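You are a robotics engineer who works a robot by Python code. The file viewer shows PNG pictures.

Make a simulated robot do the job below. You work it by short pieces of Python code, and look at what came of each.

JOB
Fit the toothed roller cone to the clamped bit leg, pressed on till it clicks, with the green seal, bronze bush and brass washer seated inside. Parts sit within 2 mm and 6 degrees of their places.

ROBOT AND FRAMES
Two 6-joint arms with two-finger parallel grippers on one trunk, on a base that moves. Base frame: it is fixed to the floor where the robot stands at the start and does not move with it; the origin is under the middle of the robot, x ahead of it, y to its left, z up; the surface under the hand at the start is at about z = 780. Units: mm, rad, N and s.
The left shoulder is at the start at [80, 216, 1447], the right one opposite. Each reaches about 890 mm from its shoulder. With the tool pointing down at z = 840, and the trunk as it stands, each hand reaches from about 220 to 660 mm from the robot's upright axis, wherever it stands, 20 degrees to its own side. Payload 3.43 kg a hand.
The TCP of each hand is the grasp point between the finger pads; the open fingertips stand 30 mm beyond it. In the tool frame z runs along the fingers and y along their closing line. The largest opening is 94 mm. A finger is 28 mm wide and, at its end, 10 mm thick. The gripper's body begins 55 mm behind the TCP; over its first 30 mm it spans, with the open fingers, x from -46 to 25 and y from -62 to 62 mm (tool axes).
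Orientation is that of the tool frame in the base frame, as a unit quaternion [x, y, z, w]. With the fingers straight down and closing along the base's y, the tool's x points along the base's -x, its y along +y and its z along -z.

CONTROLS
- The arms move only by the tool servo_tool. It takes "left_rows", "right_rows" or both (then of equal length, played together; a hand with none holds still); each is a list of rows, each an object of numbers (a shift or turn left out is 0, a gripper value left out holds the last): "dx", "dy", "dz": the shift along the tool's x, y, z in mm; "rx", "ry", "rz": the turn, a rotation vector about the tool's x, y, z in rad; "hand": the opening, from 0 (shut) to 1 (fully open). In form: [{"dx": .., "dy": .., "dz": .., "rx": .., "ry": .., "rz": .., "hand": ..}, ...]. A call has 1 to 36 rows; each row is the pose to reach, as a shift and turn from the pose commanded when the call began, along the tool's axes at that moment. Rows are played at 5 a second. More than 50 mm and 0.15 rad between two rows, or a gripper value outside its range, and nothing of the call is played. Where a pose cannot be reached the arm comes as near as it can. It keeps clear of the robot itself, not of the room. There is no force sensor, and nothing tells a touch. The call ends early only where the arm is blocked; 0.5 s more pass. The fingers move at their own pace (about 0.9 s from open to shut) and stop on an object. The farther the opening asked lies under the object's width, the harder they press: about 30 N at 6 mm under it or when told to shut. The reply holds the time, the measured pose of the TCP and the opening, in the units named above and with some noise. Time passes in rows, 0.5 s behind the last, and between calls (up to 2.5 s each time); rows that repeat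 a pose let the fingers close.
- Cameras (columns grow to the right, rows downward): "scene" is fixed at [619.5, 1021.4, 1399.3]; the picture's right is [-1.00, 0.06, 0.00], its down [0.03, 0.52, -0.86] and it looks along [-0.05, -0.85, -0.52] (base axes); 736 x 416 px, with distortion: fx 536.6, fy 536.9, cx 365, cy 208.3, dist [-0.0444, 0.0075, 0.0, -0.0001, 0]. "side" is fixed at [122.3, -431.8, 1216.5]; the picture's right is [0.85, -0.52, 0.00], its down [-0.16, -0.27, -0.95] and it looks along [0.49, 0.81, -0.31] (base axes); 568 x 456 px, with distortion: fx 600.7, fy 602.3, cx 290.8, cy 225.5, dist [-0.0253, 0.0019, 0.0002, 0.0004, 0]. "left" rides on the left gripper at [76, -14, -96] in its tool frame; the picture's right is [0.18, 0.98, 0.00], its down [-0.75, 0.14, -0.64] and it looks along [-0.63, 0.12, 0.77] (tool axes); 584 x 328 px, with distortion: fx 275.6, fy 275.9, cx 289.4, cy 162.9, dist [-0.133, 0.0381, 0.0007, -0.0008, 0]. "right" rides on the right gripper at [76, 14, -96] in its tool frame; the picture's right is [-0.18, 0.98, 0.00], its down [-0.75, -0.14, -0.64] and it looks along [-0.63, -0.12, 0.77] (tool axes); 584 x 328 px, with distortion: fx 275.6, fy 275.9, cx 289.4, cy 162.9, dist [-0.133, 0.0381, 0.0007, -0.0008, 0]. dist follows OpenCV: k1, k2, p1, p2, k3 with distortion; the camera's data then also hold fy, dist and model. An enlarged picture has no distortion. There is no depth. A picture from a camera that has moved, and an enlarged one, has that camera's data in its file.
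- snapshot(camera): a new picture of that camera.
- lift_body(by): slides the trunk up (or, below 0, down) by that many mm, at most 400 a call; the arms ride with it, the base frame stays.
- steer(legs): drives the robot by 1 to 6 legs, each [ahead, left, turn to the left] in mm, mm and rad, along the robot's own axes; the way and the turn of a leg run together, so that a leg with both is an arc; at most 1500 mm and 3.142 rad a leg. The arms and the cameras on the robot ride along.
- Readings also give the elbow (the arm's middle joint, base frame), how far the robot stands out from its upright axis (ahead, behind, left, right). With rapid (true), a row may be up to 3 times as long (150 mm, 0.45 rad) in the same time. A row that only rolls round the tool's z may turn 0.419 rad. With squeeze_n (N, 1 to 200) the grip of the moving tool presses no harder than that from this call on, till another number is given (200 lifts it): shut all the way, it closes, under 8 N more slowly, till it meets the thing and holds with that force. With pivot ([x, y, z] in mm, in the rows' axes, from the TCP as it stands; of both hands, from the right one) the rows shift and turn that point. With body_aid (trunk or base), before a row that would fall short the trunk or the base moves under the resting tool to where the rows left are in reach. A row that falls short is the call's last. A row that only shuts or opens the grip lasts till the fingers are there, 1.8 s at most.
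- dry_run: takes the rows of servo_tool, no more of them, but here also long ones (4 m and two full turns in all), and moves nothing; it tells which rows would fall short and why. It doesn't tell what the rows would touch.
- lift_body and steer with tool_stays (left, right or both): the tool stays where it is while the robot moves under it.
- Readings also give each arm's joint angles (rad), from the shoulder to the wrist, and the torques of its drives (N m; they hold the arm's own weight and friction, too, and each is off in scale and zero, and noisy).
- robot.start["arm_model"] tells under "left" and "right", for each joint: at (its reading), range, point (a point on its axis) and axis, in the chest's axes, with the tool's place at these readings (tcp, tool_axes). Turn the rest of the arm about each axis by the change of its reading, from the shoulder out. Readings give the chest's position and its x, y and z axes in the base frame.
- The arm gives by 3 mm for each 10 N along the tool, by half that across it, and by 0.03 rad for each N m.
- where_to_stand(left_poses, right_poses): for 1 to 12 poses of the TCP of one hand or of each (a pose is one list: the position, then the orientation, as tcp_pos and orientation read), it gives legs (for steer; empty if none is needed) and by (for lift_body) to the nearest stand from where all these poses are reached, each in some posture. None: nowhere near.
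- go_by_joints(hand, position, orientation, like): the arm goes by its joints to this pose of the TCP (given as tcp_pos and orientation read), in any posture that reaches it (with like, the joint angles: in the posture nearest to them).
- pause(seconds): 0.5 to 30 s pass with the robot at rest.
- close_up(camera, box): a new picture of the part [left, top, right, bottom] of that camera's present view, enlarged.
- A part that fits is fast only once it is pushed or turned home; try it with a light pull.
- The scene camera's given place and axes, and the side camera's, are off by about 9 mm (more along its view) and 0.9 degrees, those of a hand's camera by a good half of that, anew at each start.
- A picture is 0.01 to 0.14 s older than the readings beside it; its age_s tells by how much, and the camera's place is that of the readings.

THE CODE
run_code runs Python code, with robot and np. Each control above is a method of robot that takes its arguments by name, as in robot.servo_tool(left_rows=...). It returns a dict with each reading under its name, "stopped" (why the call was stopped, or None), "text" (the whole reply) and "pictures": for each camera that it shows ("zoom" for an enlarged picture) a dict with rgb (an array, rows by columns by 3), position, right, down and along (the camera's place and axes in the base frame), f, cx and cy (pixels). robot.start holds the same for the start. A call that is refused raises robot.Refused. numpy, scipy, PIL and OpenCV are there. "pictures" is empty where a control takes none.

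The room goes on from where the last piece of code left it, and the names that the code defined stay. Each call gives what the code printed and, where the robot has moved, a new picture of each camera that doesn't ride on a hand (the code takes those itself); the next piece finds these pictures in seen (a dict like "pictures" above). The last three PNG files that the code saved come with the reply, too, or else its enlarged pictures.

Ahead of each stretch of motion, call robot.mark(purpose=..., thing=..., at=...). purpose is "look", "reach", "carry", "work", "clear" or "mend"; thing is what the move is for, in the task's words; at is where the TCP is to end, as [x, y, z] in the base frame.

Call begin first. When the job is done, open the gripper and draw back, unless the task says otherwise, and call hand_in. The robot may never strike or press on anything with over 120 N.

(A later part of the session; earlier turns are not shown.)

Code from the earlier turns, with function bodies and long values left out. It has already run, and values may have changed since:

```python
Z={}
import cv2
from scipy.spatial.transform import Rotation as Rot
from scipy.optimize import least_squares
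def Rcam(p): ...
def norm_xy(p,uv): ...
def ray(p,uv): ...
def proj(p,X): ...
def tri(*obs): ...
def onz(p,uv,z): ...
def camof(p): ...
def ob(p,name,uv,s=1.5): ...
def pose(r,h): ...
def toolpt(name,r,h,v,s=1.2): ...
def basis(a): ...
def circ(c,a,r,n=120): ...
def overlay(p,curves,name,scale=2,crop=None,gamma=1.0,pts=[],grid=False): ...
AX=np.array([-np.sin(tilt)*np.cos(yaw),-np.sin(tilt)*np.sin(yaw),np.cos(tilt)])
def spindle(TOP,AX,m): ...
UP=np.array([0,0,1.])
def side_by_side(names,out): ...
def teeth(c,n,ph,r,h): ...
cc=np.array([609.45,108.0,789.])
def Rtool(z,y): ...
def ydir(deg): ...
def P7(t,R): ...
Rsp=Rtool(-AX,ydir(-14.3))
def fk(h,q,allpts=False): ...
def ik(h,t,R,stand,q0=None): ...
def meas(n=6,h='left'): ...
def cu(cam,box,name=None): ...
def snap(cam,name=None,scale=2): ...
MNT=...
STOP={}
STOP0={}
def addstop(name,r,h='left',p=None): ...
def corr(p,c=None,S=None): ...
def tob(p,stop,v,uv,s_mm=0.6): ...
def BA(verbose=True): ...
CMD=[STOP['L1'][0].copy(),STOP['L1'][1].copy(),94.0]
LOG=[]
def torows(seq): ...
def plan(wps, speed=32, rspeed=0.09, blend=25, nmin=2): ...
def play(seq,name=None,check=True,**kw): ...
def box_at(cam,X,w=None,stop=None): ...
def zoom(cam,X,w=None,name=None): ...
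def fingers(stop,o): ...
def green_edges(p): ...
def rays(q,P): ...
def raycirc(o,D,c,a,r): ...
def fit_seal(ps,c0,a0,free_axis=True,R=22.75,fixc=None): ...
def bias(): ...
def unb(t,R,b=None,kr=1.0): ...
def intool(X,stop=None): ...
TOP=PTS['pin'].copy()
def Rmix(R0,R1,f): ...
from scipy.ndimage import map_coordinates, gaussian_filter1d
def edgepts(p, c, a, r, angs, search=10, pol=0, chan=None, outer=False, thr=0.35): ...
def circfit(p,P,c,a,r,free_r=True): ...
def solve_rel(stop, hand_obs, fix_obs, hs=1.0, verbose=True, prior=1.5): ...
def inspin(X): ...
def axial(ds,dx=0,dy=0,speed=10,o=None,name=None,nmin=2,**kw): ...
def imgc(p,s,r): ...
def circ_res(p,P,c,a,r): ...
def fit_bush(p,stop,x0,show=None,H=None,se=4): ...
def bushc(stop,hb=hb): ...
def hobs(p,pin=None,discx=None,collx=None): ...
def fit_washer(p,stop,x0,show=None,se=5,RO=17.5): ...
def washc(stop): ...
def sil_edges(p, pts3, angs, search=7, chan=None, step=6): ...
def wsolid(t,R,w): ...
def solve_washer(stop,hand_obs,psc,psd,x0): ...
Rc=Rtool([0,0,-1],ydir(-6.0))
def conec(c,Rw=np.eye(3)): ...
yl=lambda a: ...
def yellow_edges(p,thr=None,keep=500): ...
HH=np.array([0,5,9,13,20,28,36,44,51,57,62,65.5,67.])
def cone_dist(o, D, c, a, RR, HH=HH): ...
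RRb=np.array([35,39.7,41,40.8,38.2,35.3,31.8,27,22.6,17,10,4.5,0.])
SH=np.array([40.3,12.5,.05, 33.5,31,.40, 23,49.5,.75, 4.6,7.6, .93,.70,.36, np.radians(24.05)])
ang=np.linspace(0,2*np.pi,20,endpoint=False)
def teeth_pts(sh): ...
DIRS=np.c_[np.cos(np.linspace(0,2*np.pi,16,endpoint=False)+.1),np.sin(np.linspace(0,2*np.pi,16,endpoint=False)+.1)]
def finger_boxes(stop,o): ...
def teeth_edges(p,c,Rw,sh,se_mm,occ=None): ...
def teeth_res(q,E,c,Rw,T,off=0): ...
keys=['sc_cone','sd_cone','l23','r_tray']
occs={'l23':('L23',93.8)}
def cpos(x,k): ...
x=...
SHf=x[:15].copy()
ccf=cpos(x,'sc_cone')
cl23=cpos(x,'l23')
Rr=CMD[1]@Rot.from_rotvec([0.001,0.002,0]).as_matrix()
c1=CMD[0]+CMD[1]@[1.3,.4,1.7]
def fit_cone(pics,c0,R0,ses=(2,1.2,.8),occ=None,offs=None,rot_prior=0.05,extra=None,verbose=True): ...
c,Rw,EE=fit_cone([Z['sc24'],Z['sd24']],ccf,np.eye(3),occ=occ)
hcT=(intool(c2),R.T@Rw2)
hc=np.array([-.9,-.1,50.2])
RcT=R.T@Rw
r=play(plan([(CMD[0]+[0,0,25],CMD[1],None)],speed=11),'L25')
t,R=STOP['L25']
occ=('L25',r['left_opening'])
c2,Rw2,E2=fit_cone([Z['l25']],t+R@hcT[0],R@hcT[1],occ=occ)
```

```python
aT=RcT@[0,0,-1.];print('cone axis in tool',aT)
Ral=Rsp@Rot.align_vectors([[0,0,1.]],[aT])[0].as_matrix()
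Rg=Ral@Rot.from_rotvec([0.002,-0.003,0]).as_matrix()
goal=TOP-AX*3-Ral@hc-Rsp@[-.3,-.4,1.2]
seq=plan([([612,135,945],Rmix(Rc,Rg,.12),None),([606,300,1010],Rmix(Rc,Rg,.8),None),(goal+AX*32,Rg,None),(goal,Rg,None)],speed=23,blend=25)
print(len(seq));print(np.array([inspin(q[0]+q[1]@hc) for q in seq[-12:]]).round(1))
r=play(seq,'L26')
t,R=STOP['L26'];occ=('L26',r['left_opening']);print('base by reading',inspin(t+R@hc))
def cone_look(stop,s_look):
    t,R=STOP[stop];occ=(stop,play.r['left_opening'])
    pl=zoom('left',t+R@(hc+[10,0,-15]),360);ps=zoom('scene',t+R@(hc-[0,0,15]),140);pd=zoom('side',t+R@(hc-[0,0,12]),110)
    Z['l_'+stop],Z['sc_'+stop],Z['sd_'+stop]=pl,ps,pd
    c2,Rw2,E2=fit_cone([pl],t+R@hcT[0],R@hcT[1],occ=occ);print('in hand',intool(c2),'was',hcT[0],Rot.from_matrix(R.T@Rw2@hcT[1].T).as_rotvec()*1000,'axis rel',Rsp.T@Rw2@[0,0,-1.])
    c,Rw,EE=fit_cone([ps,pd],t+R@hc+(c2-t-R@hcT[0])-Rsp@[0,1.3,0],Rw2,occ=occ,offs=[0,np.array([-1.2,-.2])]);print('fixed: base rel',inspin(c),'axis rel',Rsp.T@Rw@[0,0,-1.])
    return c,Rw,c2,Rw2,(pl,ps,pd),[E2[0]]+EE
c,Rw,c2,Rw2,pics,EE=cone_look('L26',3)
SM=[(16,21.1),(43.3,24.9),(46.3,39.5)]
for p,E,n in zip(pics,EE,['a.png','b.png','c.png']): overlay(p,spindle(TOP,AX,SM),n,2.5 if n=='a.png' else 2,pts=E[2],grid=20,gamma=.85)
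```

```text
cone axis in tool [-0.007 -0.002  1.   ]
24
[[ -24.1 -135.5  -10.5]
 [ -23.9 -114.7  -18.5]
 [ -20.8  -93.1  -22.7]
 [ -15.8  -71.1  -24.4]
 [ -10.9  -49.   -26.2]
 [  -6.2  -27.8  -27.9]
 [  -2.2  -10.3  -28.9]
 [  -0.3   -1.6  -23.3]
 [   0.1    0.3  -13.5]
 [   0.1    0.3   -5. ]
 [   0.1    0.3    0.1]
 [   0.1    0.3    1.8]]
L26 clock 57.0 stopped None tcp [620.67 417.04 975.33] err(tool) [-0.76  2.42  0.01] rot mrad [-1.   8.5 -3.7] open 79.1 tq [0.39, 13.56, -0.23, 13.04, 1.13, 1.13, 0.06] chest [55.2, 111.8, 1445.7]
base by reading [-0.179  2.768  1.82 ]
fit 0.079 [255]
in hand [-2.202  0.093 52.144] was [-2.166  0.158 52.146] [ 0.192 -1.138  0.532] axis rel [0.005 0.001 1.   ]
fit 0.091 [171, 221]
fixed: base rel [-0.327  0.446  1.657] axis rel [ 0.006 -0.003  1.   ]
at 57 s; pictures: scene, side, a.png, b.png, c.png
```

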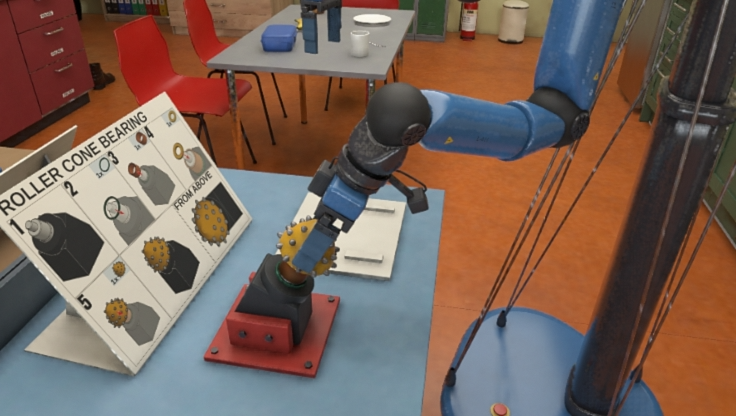

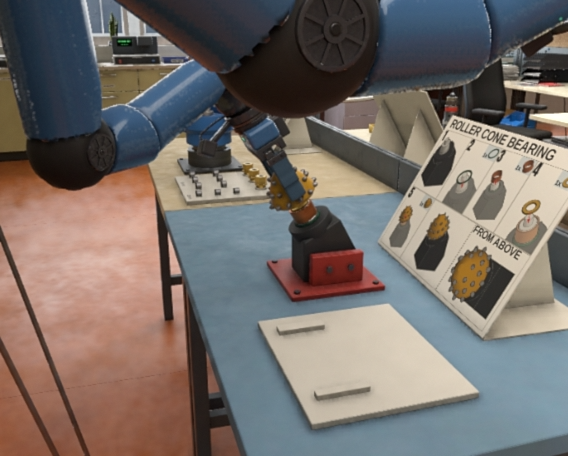

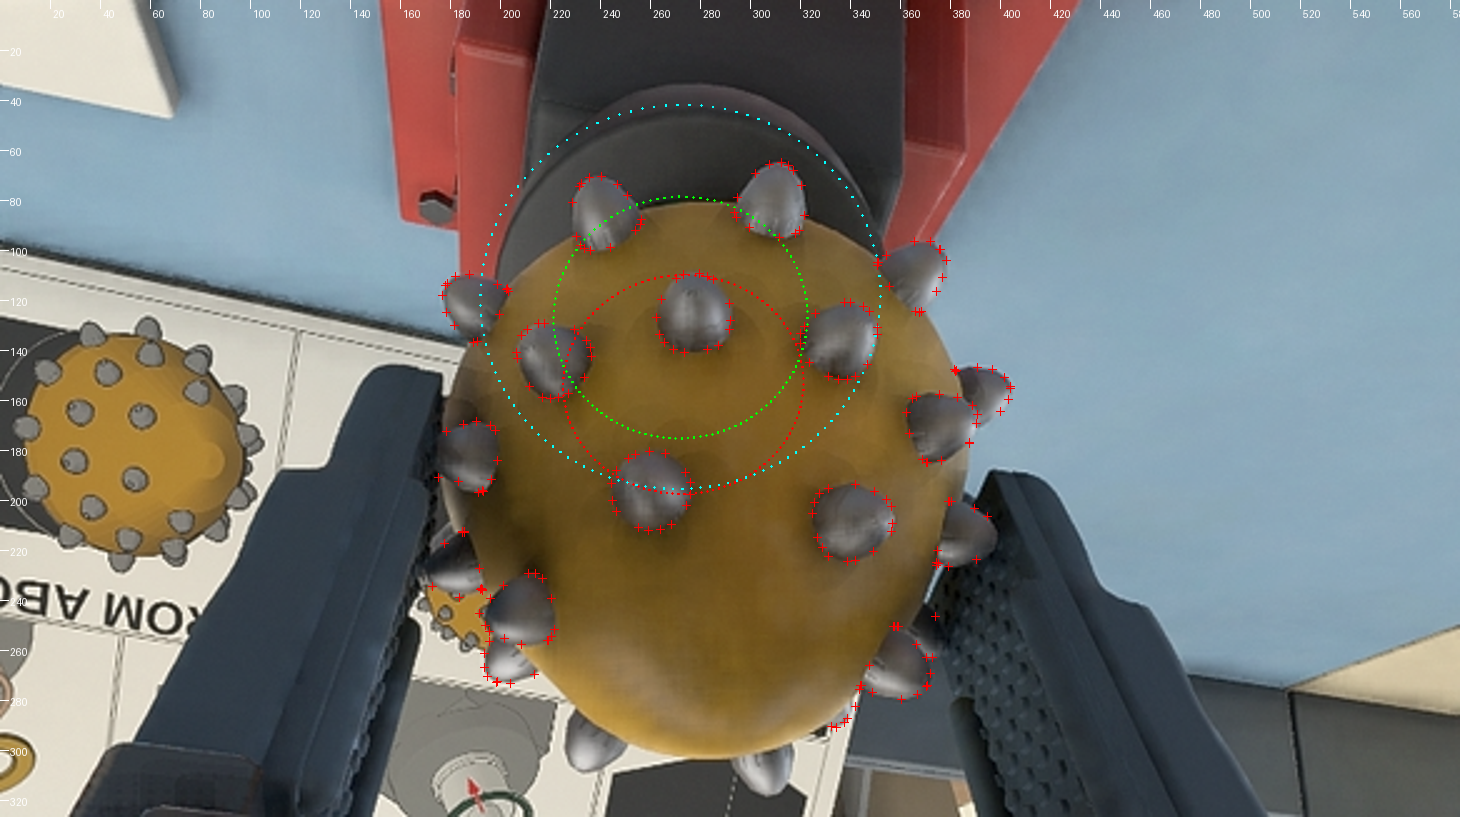

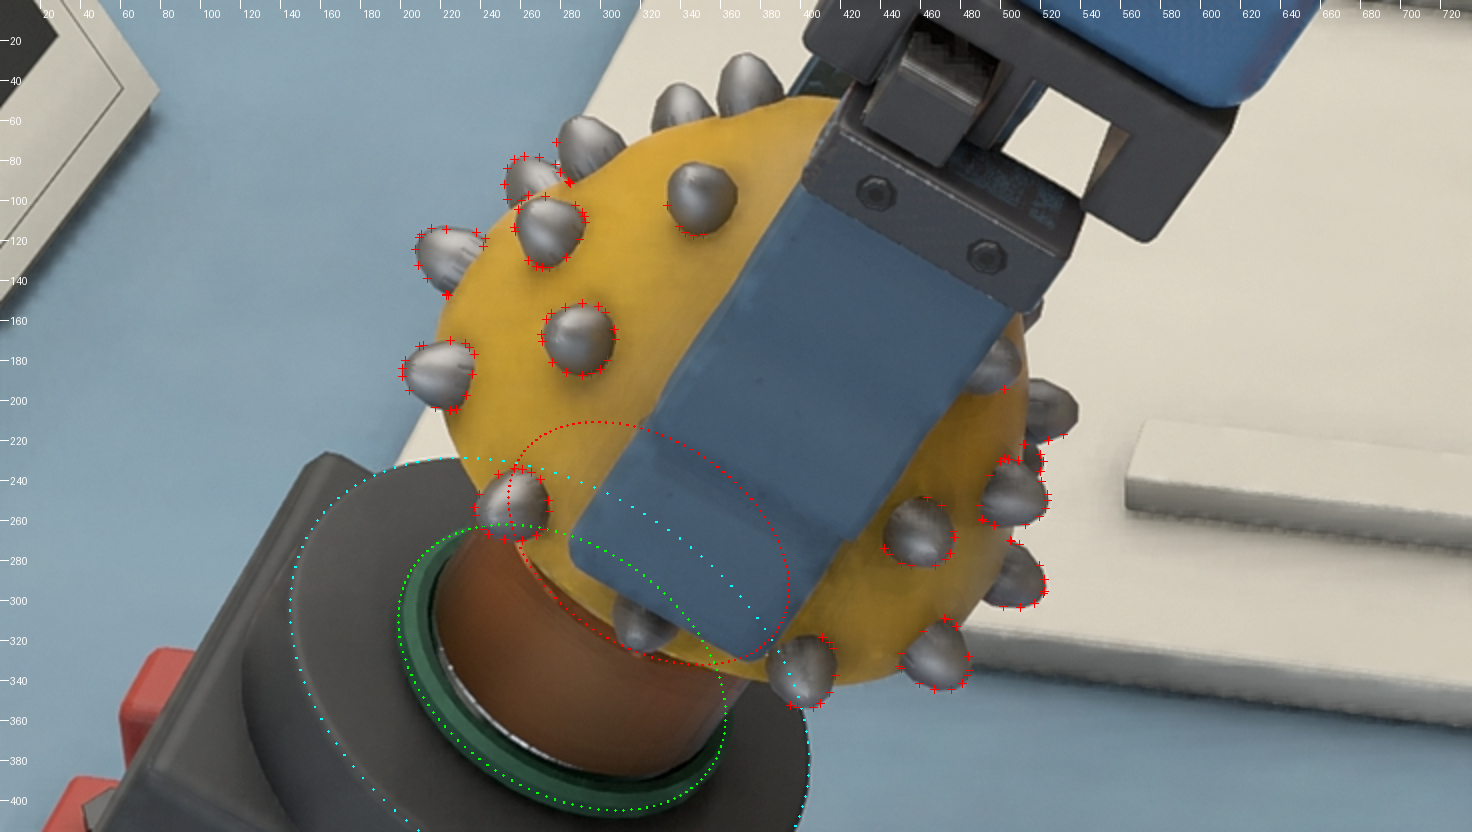

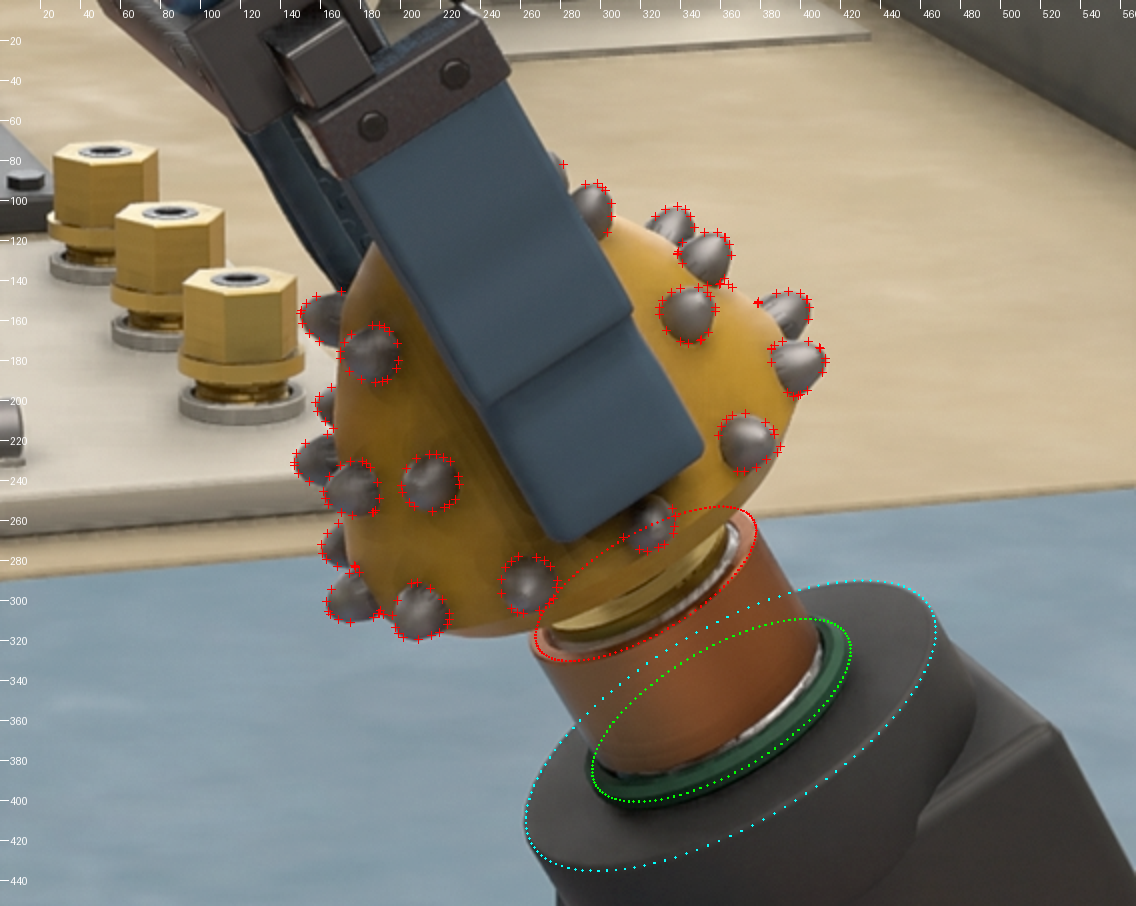

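```python
Rn=CMD[1]@Rot.from_rotvec([0,-0.0045,0]).as_matrix()
seq=plan([(CMD[0]+Rsp@[.7,-.55,5],Rn,None),(CMD[0]+Rsp@[.7,-.55,12.3],Rn,None)],speed=4.5,blend=2)
r=play(seq,'L27')
t,R=STOP['L27'];print('base by reading',inspin(t+R@hc))
c,Rw,c2,Rw2,pics,EE=cone_look('L27',14)
overlay(pics[2],[],'c.png',2,pts=EE[2][2],gamma=.85)
```

```text
L27 clock 58.9 stopped None tcp [623.74 413.42 964.39] err(tool) [ 0.67  0.22 -0.87] rot mrad [-1.9  3.4 -2.1] open 79.1 tq [0.77, 13.84, -0.17, 13.01, 1.26, 1.24, 0.01] chest [55.1, 111.7, 1445.7]
base by reading [ 1.46   0.062 13.224]
fit 0.084 [254]
in hand [-2.166  0.16  52.13 ] was [-2.166  0.158 52.146] [-0.972 -0.709 -0.63 ] axis rel [-0.005  0.003  1.   ]
fit 0.09 [170, 225]
fixed: base rel [ 1.343 -1.839 13.123] axis rel [-0.002 -0.002  1.   ]
at 59 s; pictures: scene, side, c.png
```

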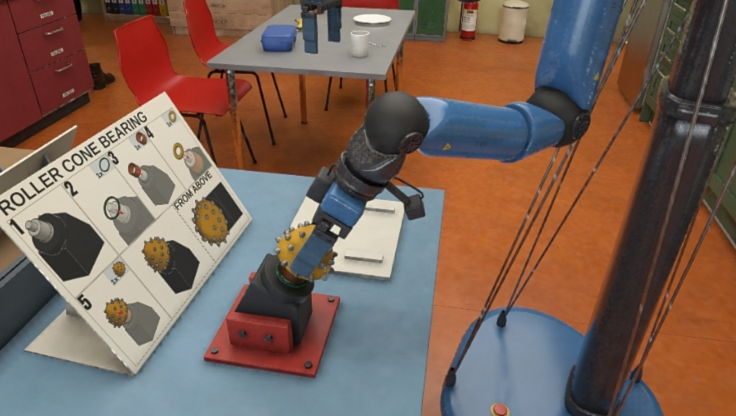

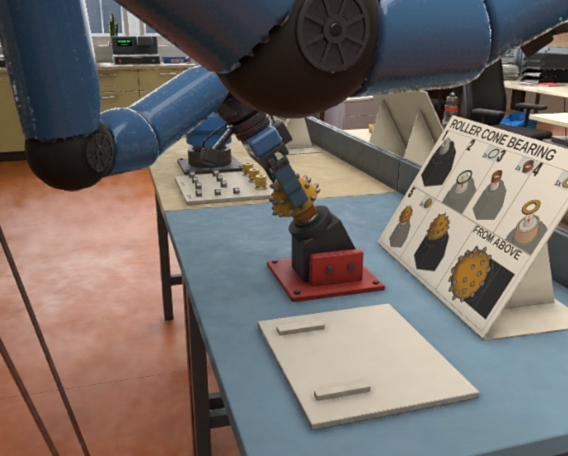

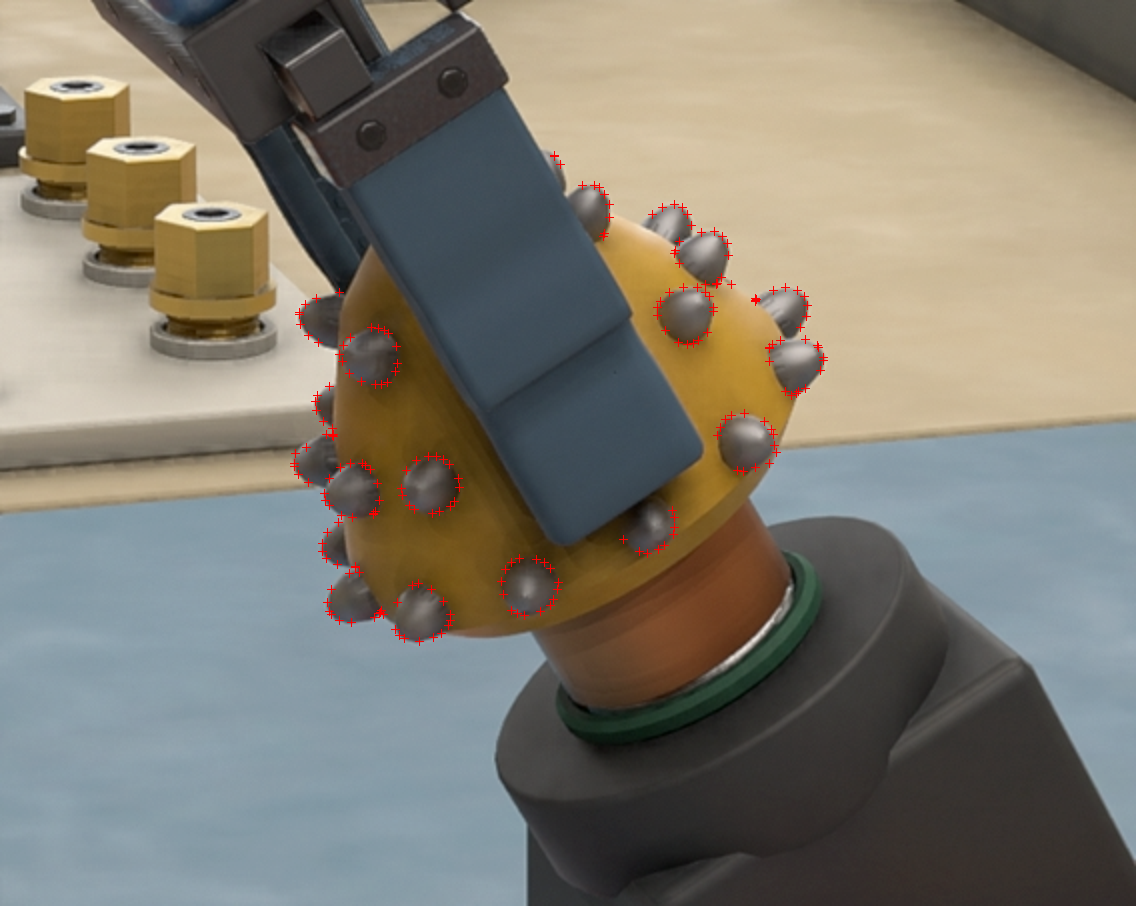

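```python
c,Rw,c2,Rw2,pics,EE=cone_look('L27',14)
for nm,rr,ct,cR in LOG[-3:]: print(nm,rr['left_joint angles'],rr['left_tcp_pos'],ct)
q=snap('left');print(q['position'],Z['l_L27']['position'],STOP0['L27'][0]+STOP0['L27'][1]@MNT['left'][0])
```

```text
fit 0.084 [254]
in hand [-2.181  0.135 52.129] was [-2.166  0.158 52.146] [-0.412 -1.09  -0.242] axis rel [-0.005  0.003  1.   ]
fit 0.089 [170, 225]
fixed: base rel [ 1.344 -1.842 13.117] axis rel [-0.002 -0.002  1.   ]
L25 [0.126, 0.155, 0.0, 1.454, 0.0, -1.616, 0.272] [609.3, 108.6, 863.4] [607.9   108.235 864.3  ]
L26 [1.054, -0.012, 0.0, 1.925, 0.356, -1.539, -0.737] [621.2, 417.0, 975.3] [619.43  414.859 974.967]
L27 [1.044, -0.019, 0.0, 1.895, 0.36, -1.494, -0.744] [623.9, 413.8, 964.6] [624.666 412.956 963.965]
[ 509.5  427.  1009.7] [ 509.5  427.  1009.7] [ 509.662  427.385 1009.911]
at 59 s; pictures: 213_zoom.png, 214_zoom.png, 215_zoom.png
```

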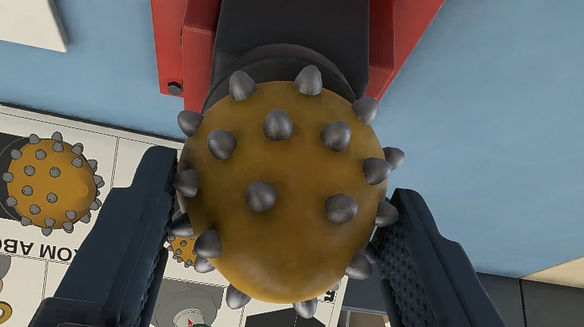

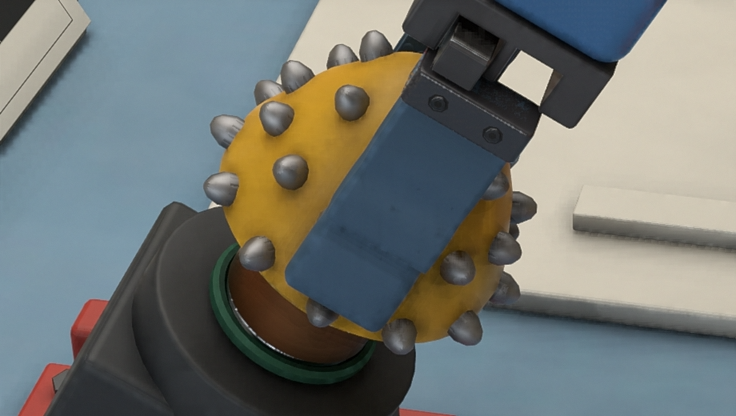

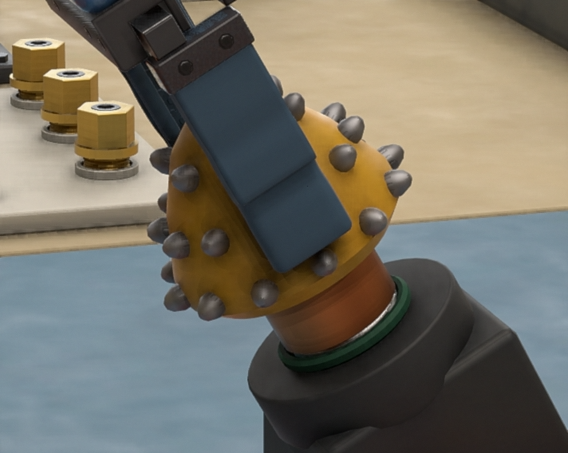

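```python
r=axial(2.0,-.9,1.4,speed=1.5,name='L28')
c,Rw,c2,Rw2,pics,EE=cone_look('L28',14);print(r['left_joint angles'])
overlay(pics[2],[],'c.png',1,gamma=.85)
```

```text
L28 clock 59.9 stopped None tcp [626.5  415.09 961.37] err(tool) [1.11 1.12 0.87] rot mrad [-1.5  2.7 -2. ] open 79.1 tq [0.33, 14.34, -0.25, 12.78, 1.16, 1.29, 0.01] chest [55.1, 111.8, 1445.7]
fit 0.079 [254]
in hand [-2.186  0.171 52.205] was [-2.166  0.158 52.146] [-0.786 -0.256 -0.767] axis rel [-0.005  0.002  1.   ]
fit 0.097 [165, 226]
fixed: base rel [ 0.417  0.215 16.735] axis rel [-0.003 -0.001  1.   ]
[1.042, -0.012, 0.0, 1.878, 0.36, -1.484, -0.745]
at 60 s; pictures: scene, side, c.png
```

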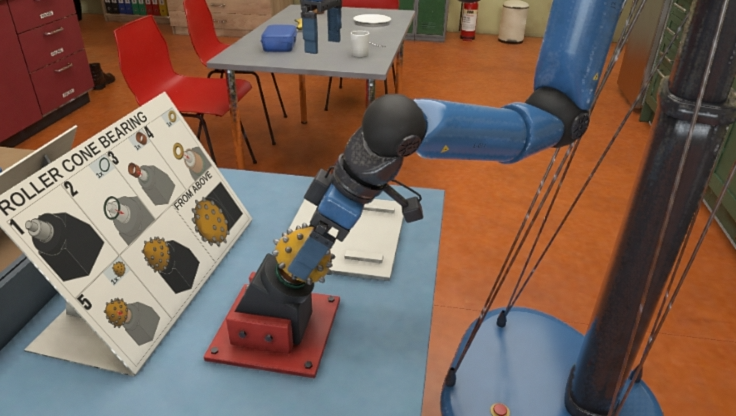

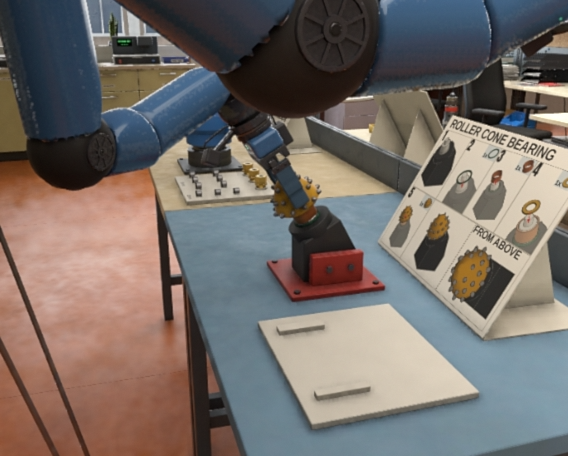

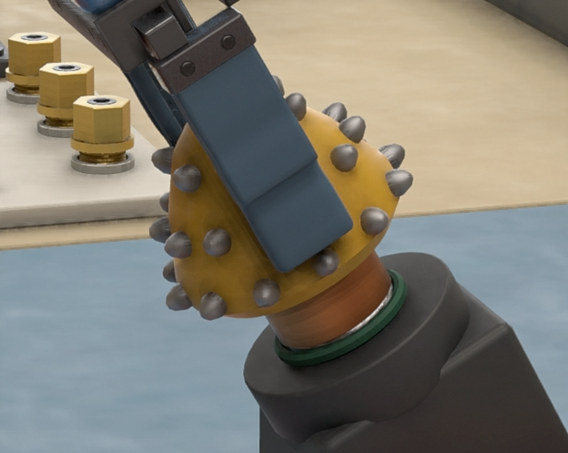

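```python
r=axial(12.0,0,0,speed=4,name='L29')
c,Rw,c2,Rw2,pics,EE=cone_look('L29',28);print(r['left_joint angles'])
overlay(pics[2],[],'c.png',1.5,gamma=.85)
```

```text
L29 clock 61.0 stopped None tcp [633.1  413.01 951.06] err(tool) [0.29 0.74 1.26] rot mrad [-1.8  4.9 -1.9] open 79.1 tq [0.38, 13.4, -0.28, 13.36, 1.18, 1.29, 0.0] chest [55.3, 111.9, 1445.7]
fit 0.081 [251]
in hand [-2.103  0.108 52.213] was [-2.166  0.158 52.146] [-0.051  1.706  0.382] axis rel [-0.001  0.002  1.   ]
fit 0.1 [163, 224]
fixed: base rel [ 0.134  0.078 29.321] axis rel [-0.003 -0.002  1.   ]
[1.03, -0.005, 0.0, 1.836, 0.354, -1.447, -0.745]
at 61 s; pictures: scene, side, c.png
```

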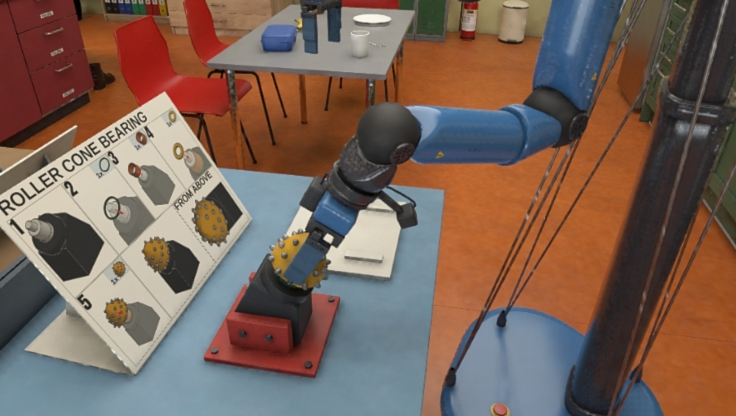

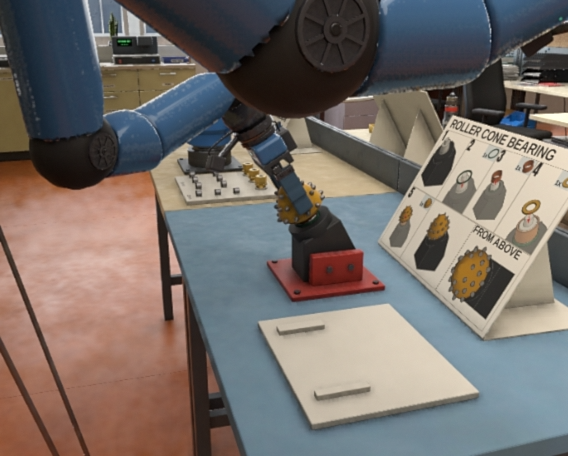

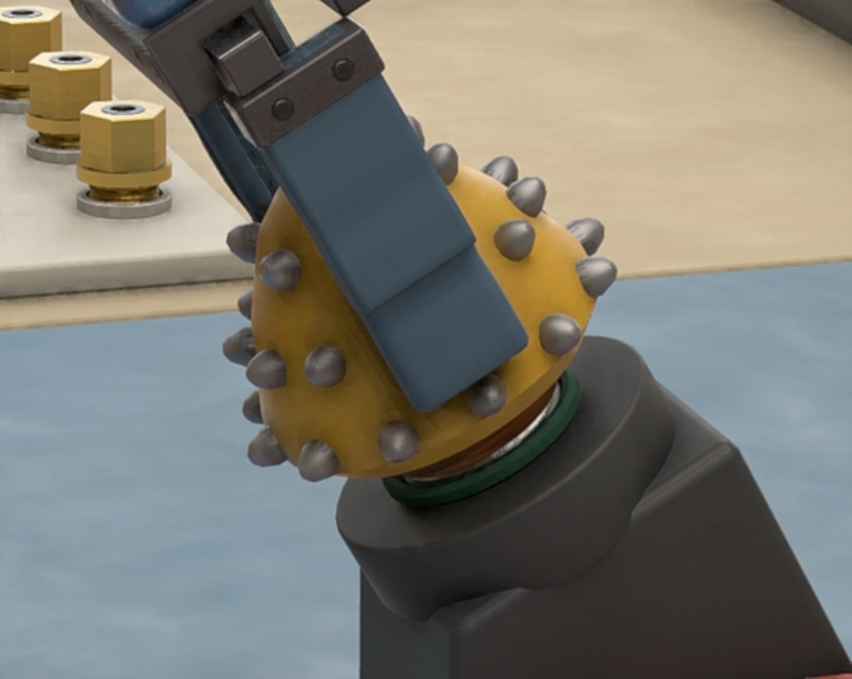

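```python
robot.mark(purpose='work',thing='roller cone',at=(TOP-AX*45.3-Rsp@hc).tolist())
r=axial(17.5,0,0,speed=4,name='L30')
c,Rw,c2,Rw2,pics,EE=cone_look('L30',44);print(r['left_joint angles'])
overlay(pics[2],[],'c.png',2,gamma=.7)
```

```text
L30 clock 62.4 stopped None tcp [641.58 411.13 938.83] err(tool) [-1.12  1.   -1.31] rot mrad [-1.   3.4 -2.2] open 79.1 tq [0.02, 14.34, -0.21, 11.99, 0.89, 1.37, 0.09] chest [55.2, 112.2, 1447.4]
fit 0.078 [253]
in hand [-2.087  0.164 52.161] was [-2.166  0.158 52.146] [-1.034  1.841 -0.179] axis rel [-0.002  0.002  1.   ]
fit 0.092 [165, 214]
fixed: base rel [ 0.094  0.216 44.257] axis rel [-0.002 -0.003  1.   ]
[1.016, 0.009, 0.0, 1.78, 0.353, -1.401, -0.747]
at 62 s; pictures: scene, side, c.png
```

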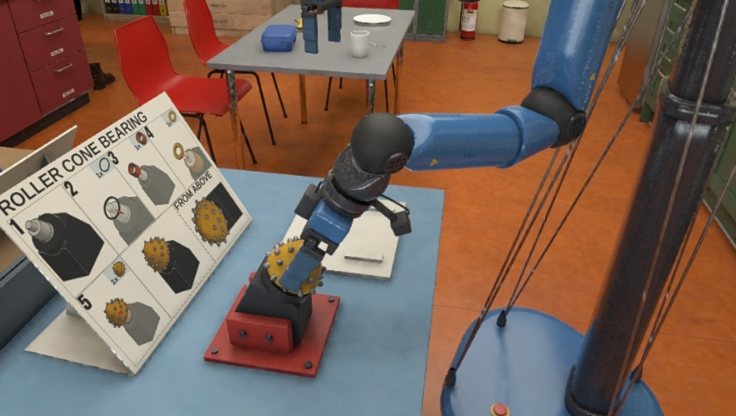

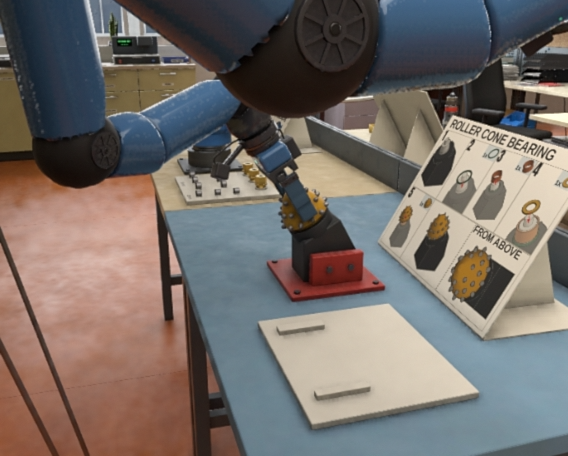

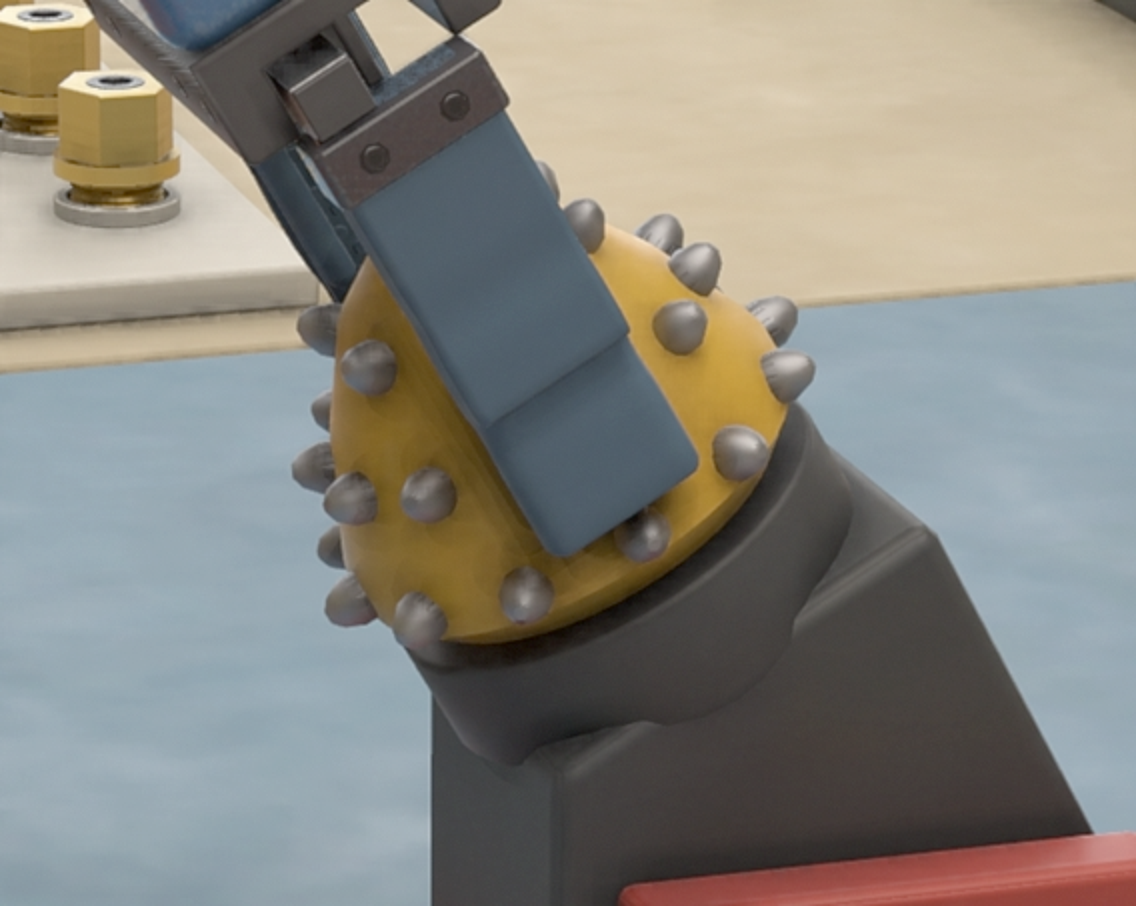

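```python
r=axial(10,0,0,speed=3,name='L31')
c,Rw,c2,Rw2,pics,EE=cone_look('L31',44);print(r['left_joint angles'])
overlay(pics[2],[],'c.png',2,gamma=.7)
```

```text
L31 clock 63.7 stopped None tcp [641.65 409.64 938.09] err(tool) [ -1.13  -0.42 -10.46] rot mrad [ 1.2 -3.1 -1. ] open 79.1 tq [0.08, 12.25, -0.26, 6.7, 0.41, 2.07, -0.07] chest [50.4, 110.6, 1447.6]
fit 0.08 [252]
in hand [-1.767  0.199 52.171] was [-2.166  0.158 52.146] [-2.178 11.524 -0.083] axis rel [0.001 0.001 1.   ]
fit 0.09 [169, 219]
fixed: base rel [-0.058 -0.184 45.397] axis rel [ 0.001 -0.003  1.   ]
[1.014, 0.016, 0.0, 1.761, 0.358, -1.391, -0.75]
at 64 s; pictures: scene, side, c.png
```

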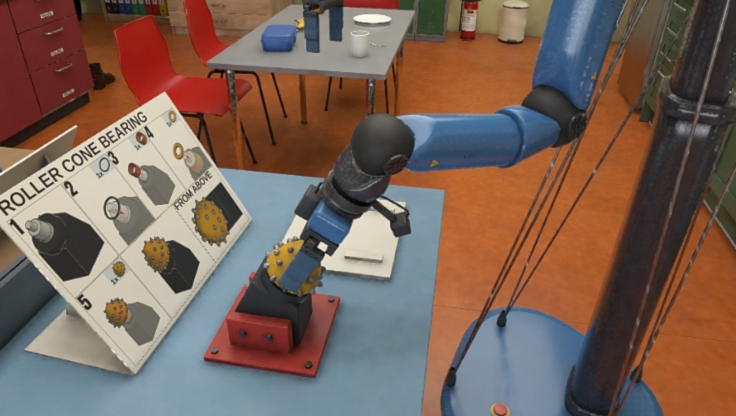

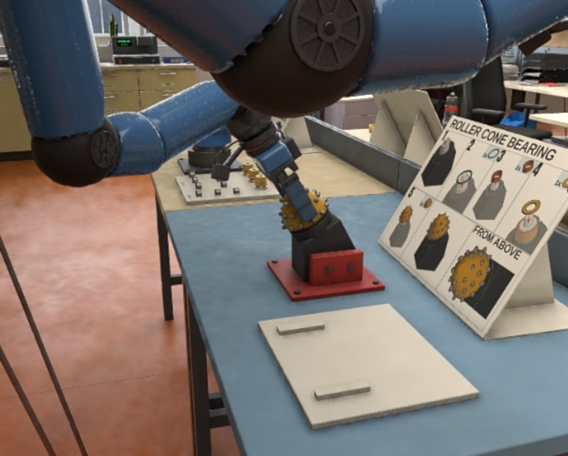

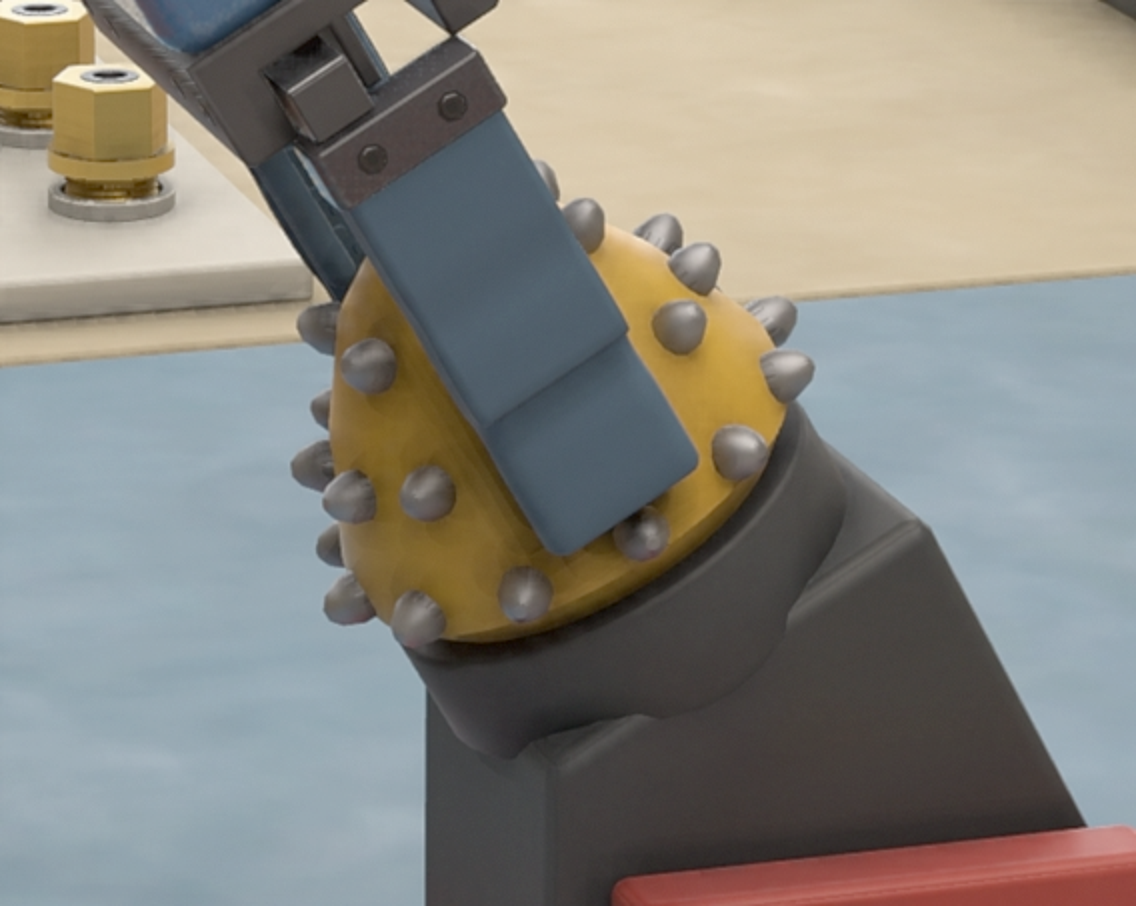

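```python
r=axial(-16.0,0,0,speed=5,name='L32')
c,Rw,c2,Rw2,pics,EE=cone_look('L32',44);print(r['left_joint angles'])
overlay(pics[2],[],'c.png',2,gamma=.7)
```

```text
L32 clock 64.9 stopped None tcp [640.92 410.09 938.03] err(tool) [-0.39 -0.16  5.19] rot mrad [ 2.4  4.8 -2.7] open 79.2 tq [2.62, 16.64, -0.25, 15.68, 0.93, 1.37, -0.05] chest [59.0, 112.5, 1446.0]
fit 0.076 [252]
in hand [-1.921  0.224 52.246] was [-2.166  0.158 52.146] [-2.86   4.019  1.382] axis rel [0.002 0.001 1.   ]
fit 0.1 [164, 221]
fixed: base rel [-0.064 -0.217 45.391] axis rel [ 0.001 -0.003  1.   ]
[1.018, 0.005, 0.0, 1.785, 0.356, -1.407, -0.747]
at 65 s; pictures: scene, side, c.png
```

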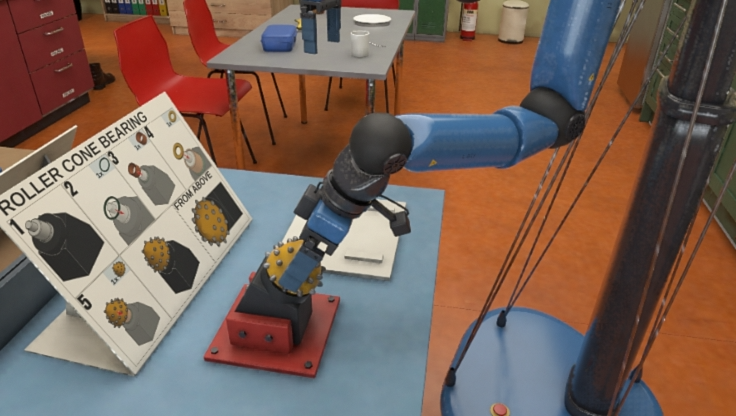

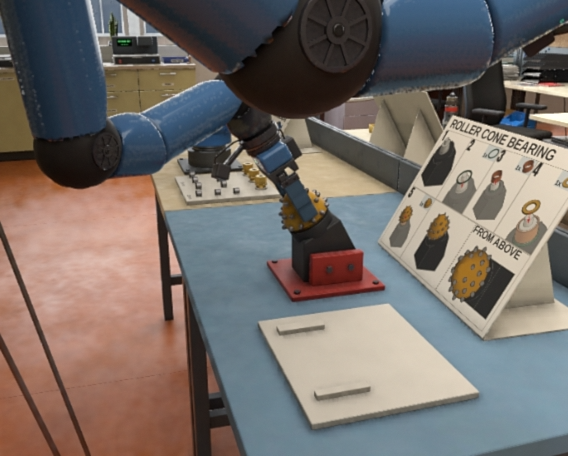

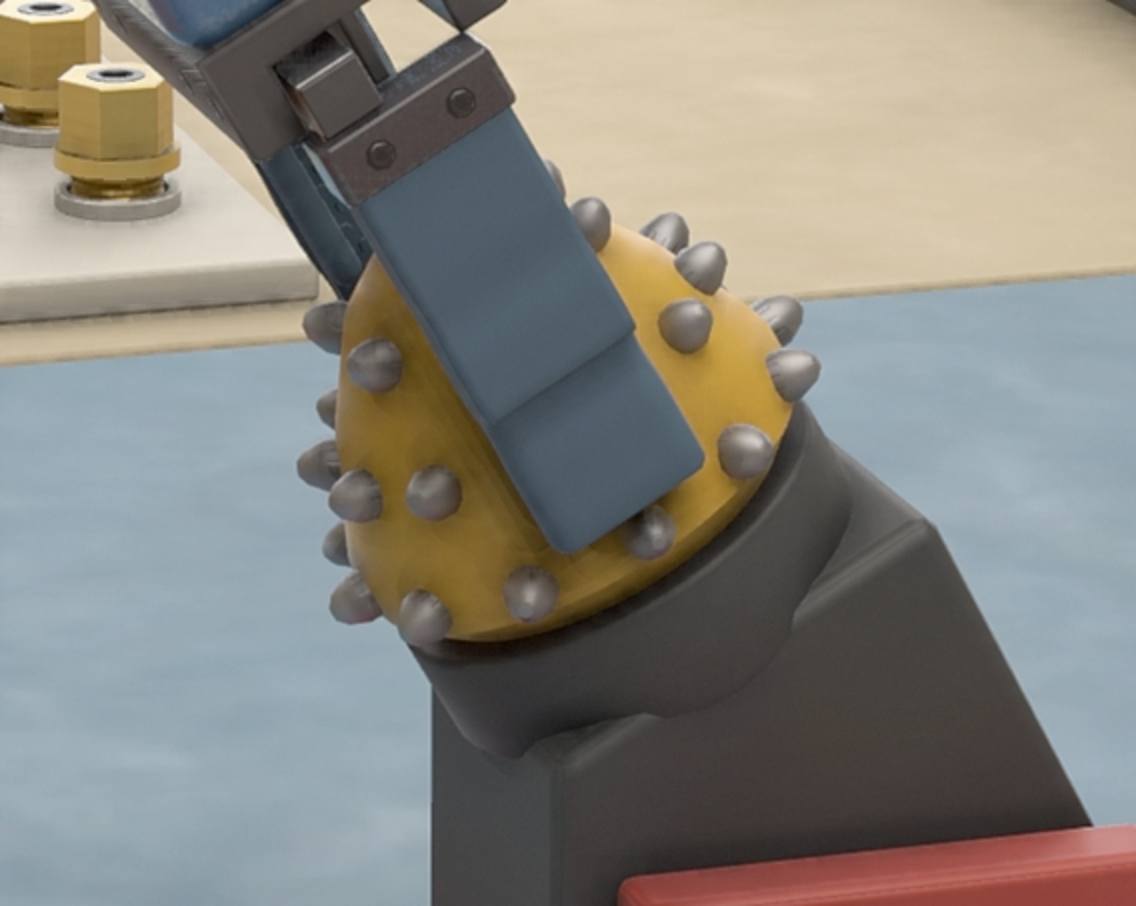

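```python
c0=CMD[0].copy();Rr=CMD[1].copy()
end=c0+AX*105+np.array([-35,9,0])
robot.mark(purpose='clear',thing='roller cone',at=end.tolist())
c1=c0-AX*4.3
pre=[(c1,Rr,None),(c1,Rr,94),(c1,Rr,94),(c1,Rr,94)]
sv=CMD[0].copy();CMD[0]=c1.copy()
seq=plan([(c1+AX*70,Rr,94),(end,Rr,94)],speed=24,blend=20);CMD[0]=sv
r=play(pre+seq,'L33')
ps=zoom('scene',TOP-AX*20,140);pd=zoom('side',TOP-AX*20,110)
cF,RF,EE=fit_cone([ps,pd],c,Rw,offs=[0,np.array([-1.2,-.2])]);print('final base rel',inspin(cF),'axis',Rsp.T@RF@[0,0,-1.])
overlay(ps,[],'a.png',1.6,gamma=.8);overlay(pd,[],'b.png',1.8,gamma=.8)
```

```text
L33 clock 68.7 stopped None tcp [ 551.65  433.78 1033.76] err(tool) [ 0.44  0.67 -0.83] rot mrad [ 0.8 -0.  -3.7] open 94.1 tq [0.25, 7.36, -0.24, 7.6, 0.36, 0.42, 0.07] chest [55.1, 111.9, 1447.2]
fit 0.079 [336, 298]
final base rel [-0.059 -0.134 45.371] axis [ 0.001 -0.002  1.   ]
at 69 s; pictures: scene, side, a.png, b.png
```

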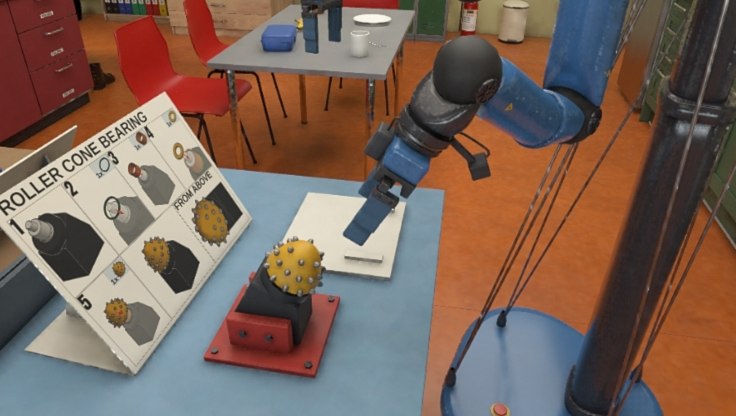

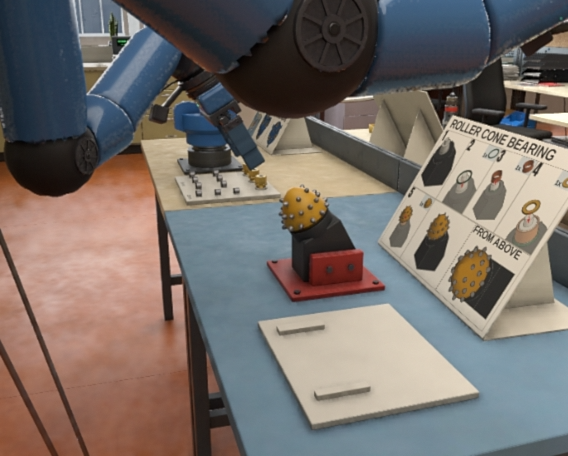

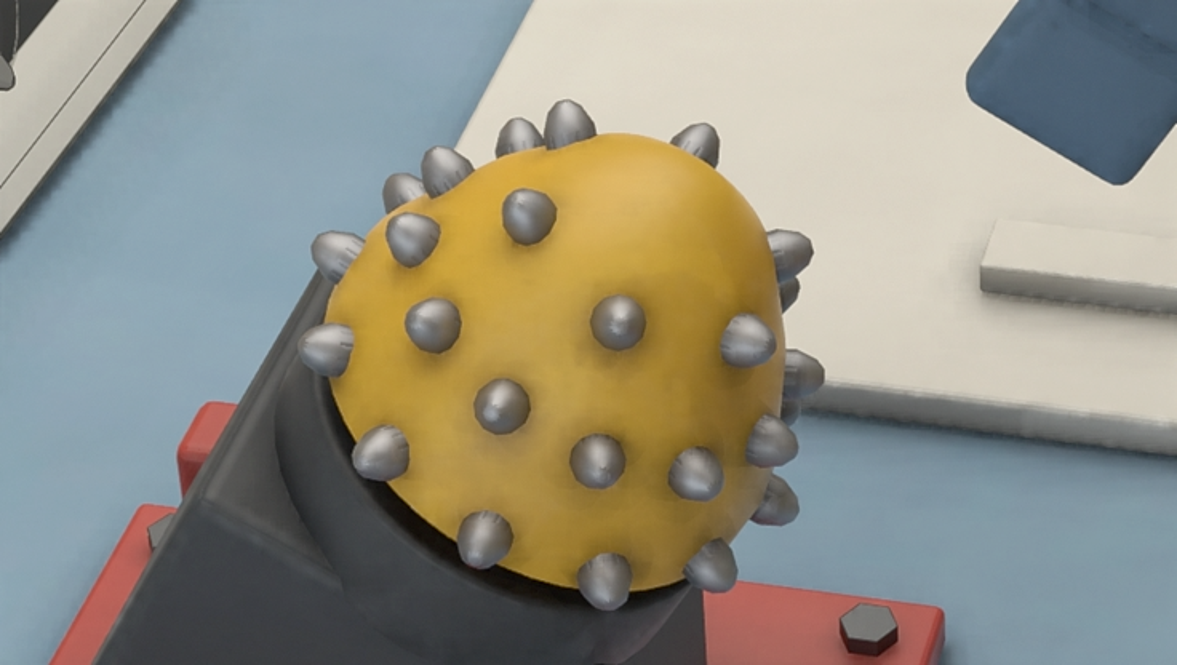

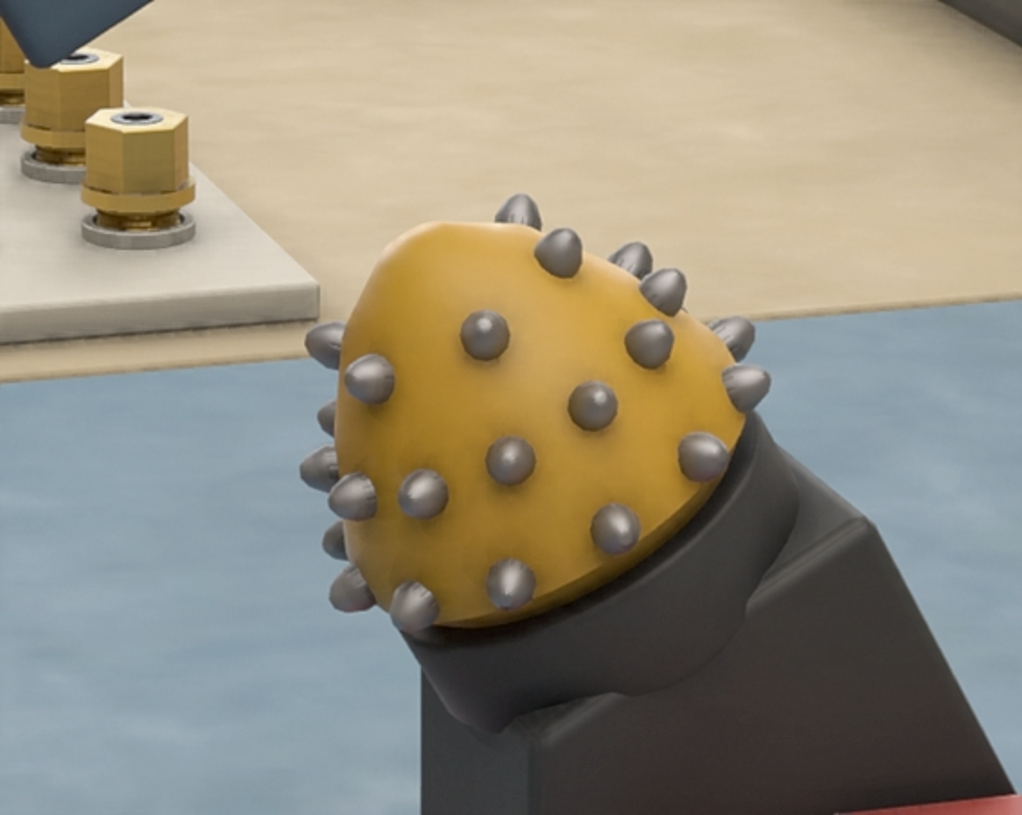

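Request:
hand_in()

```text
Handed in.
```

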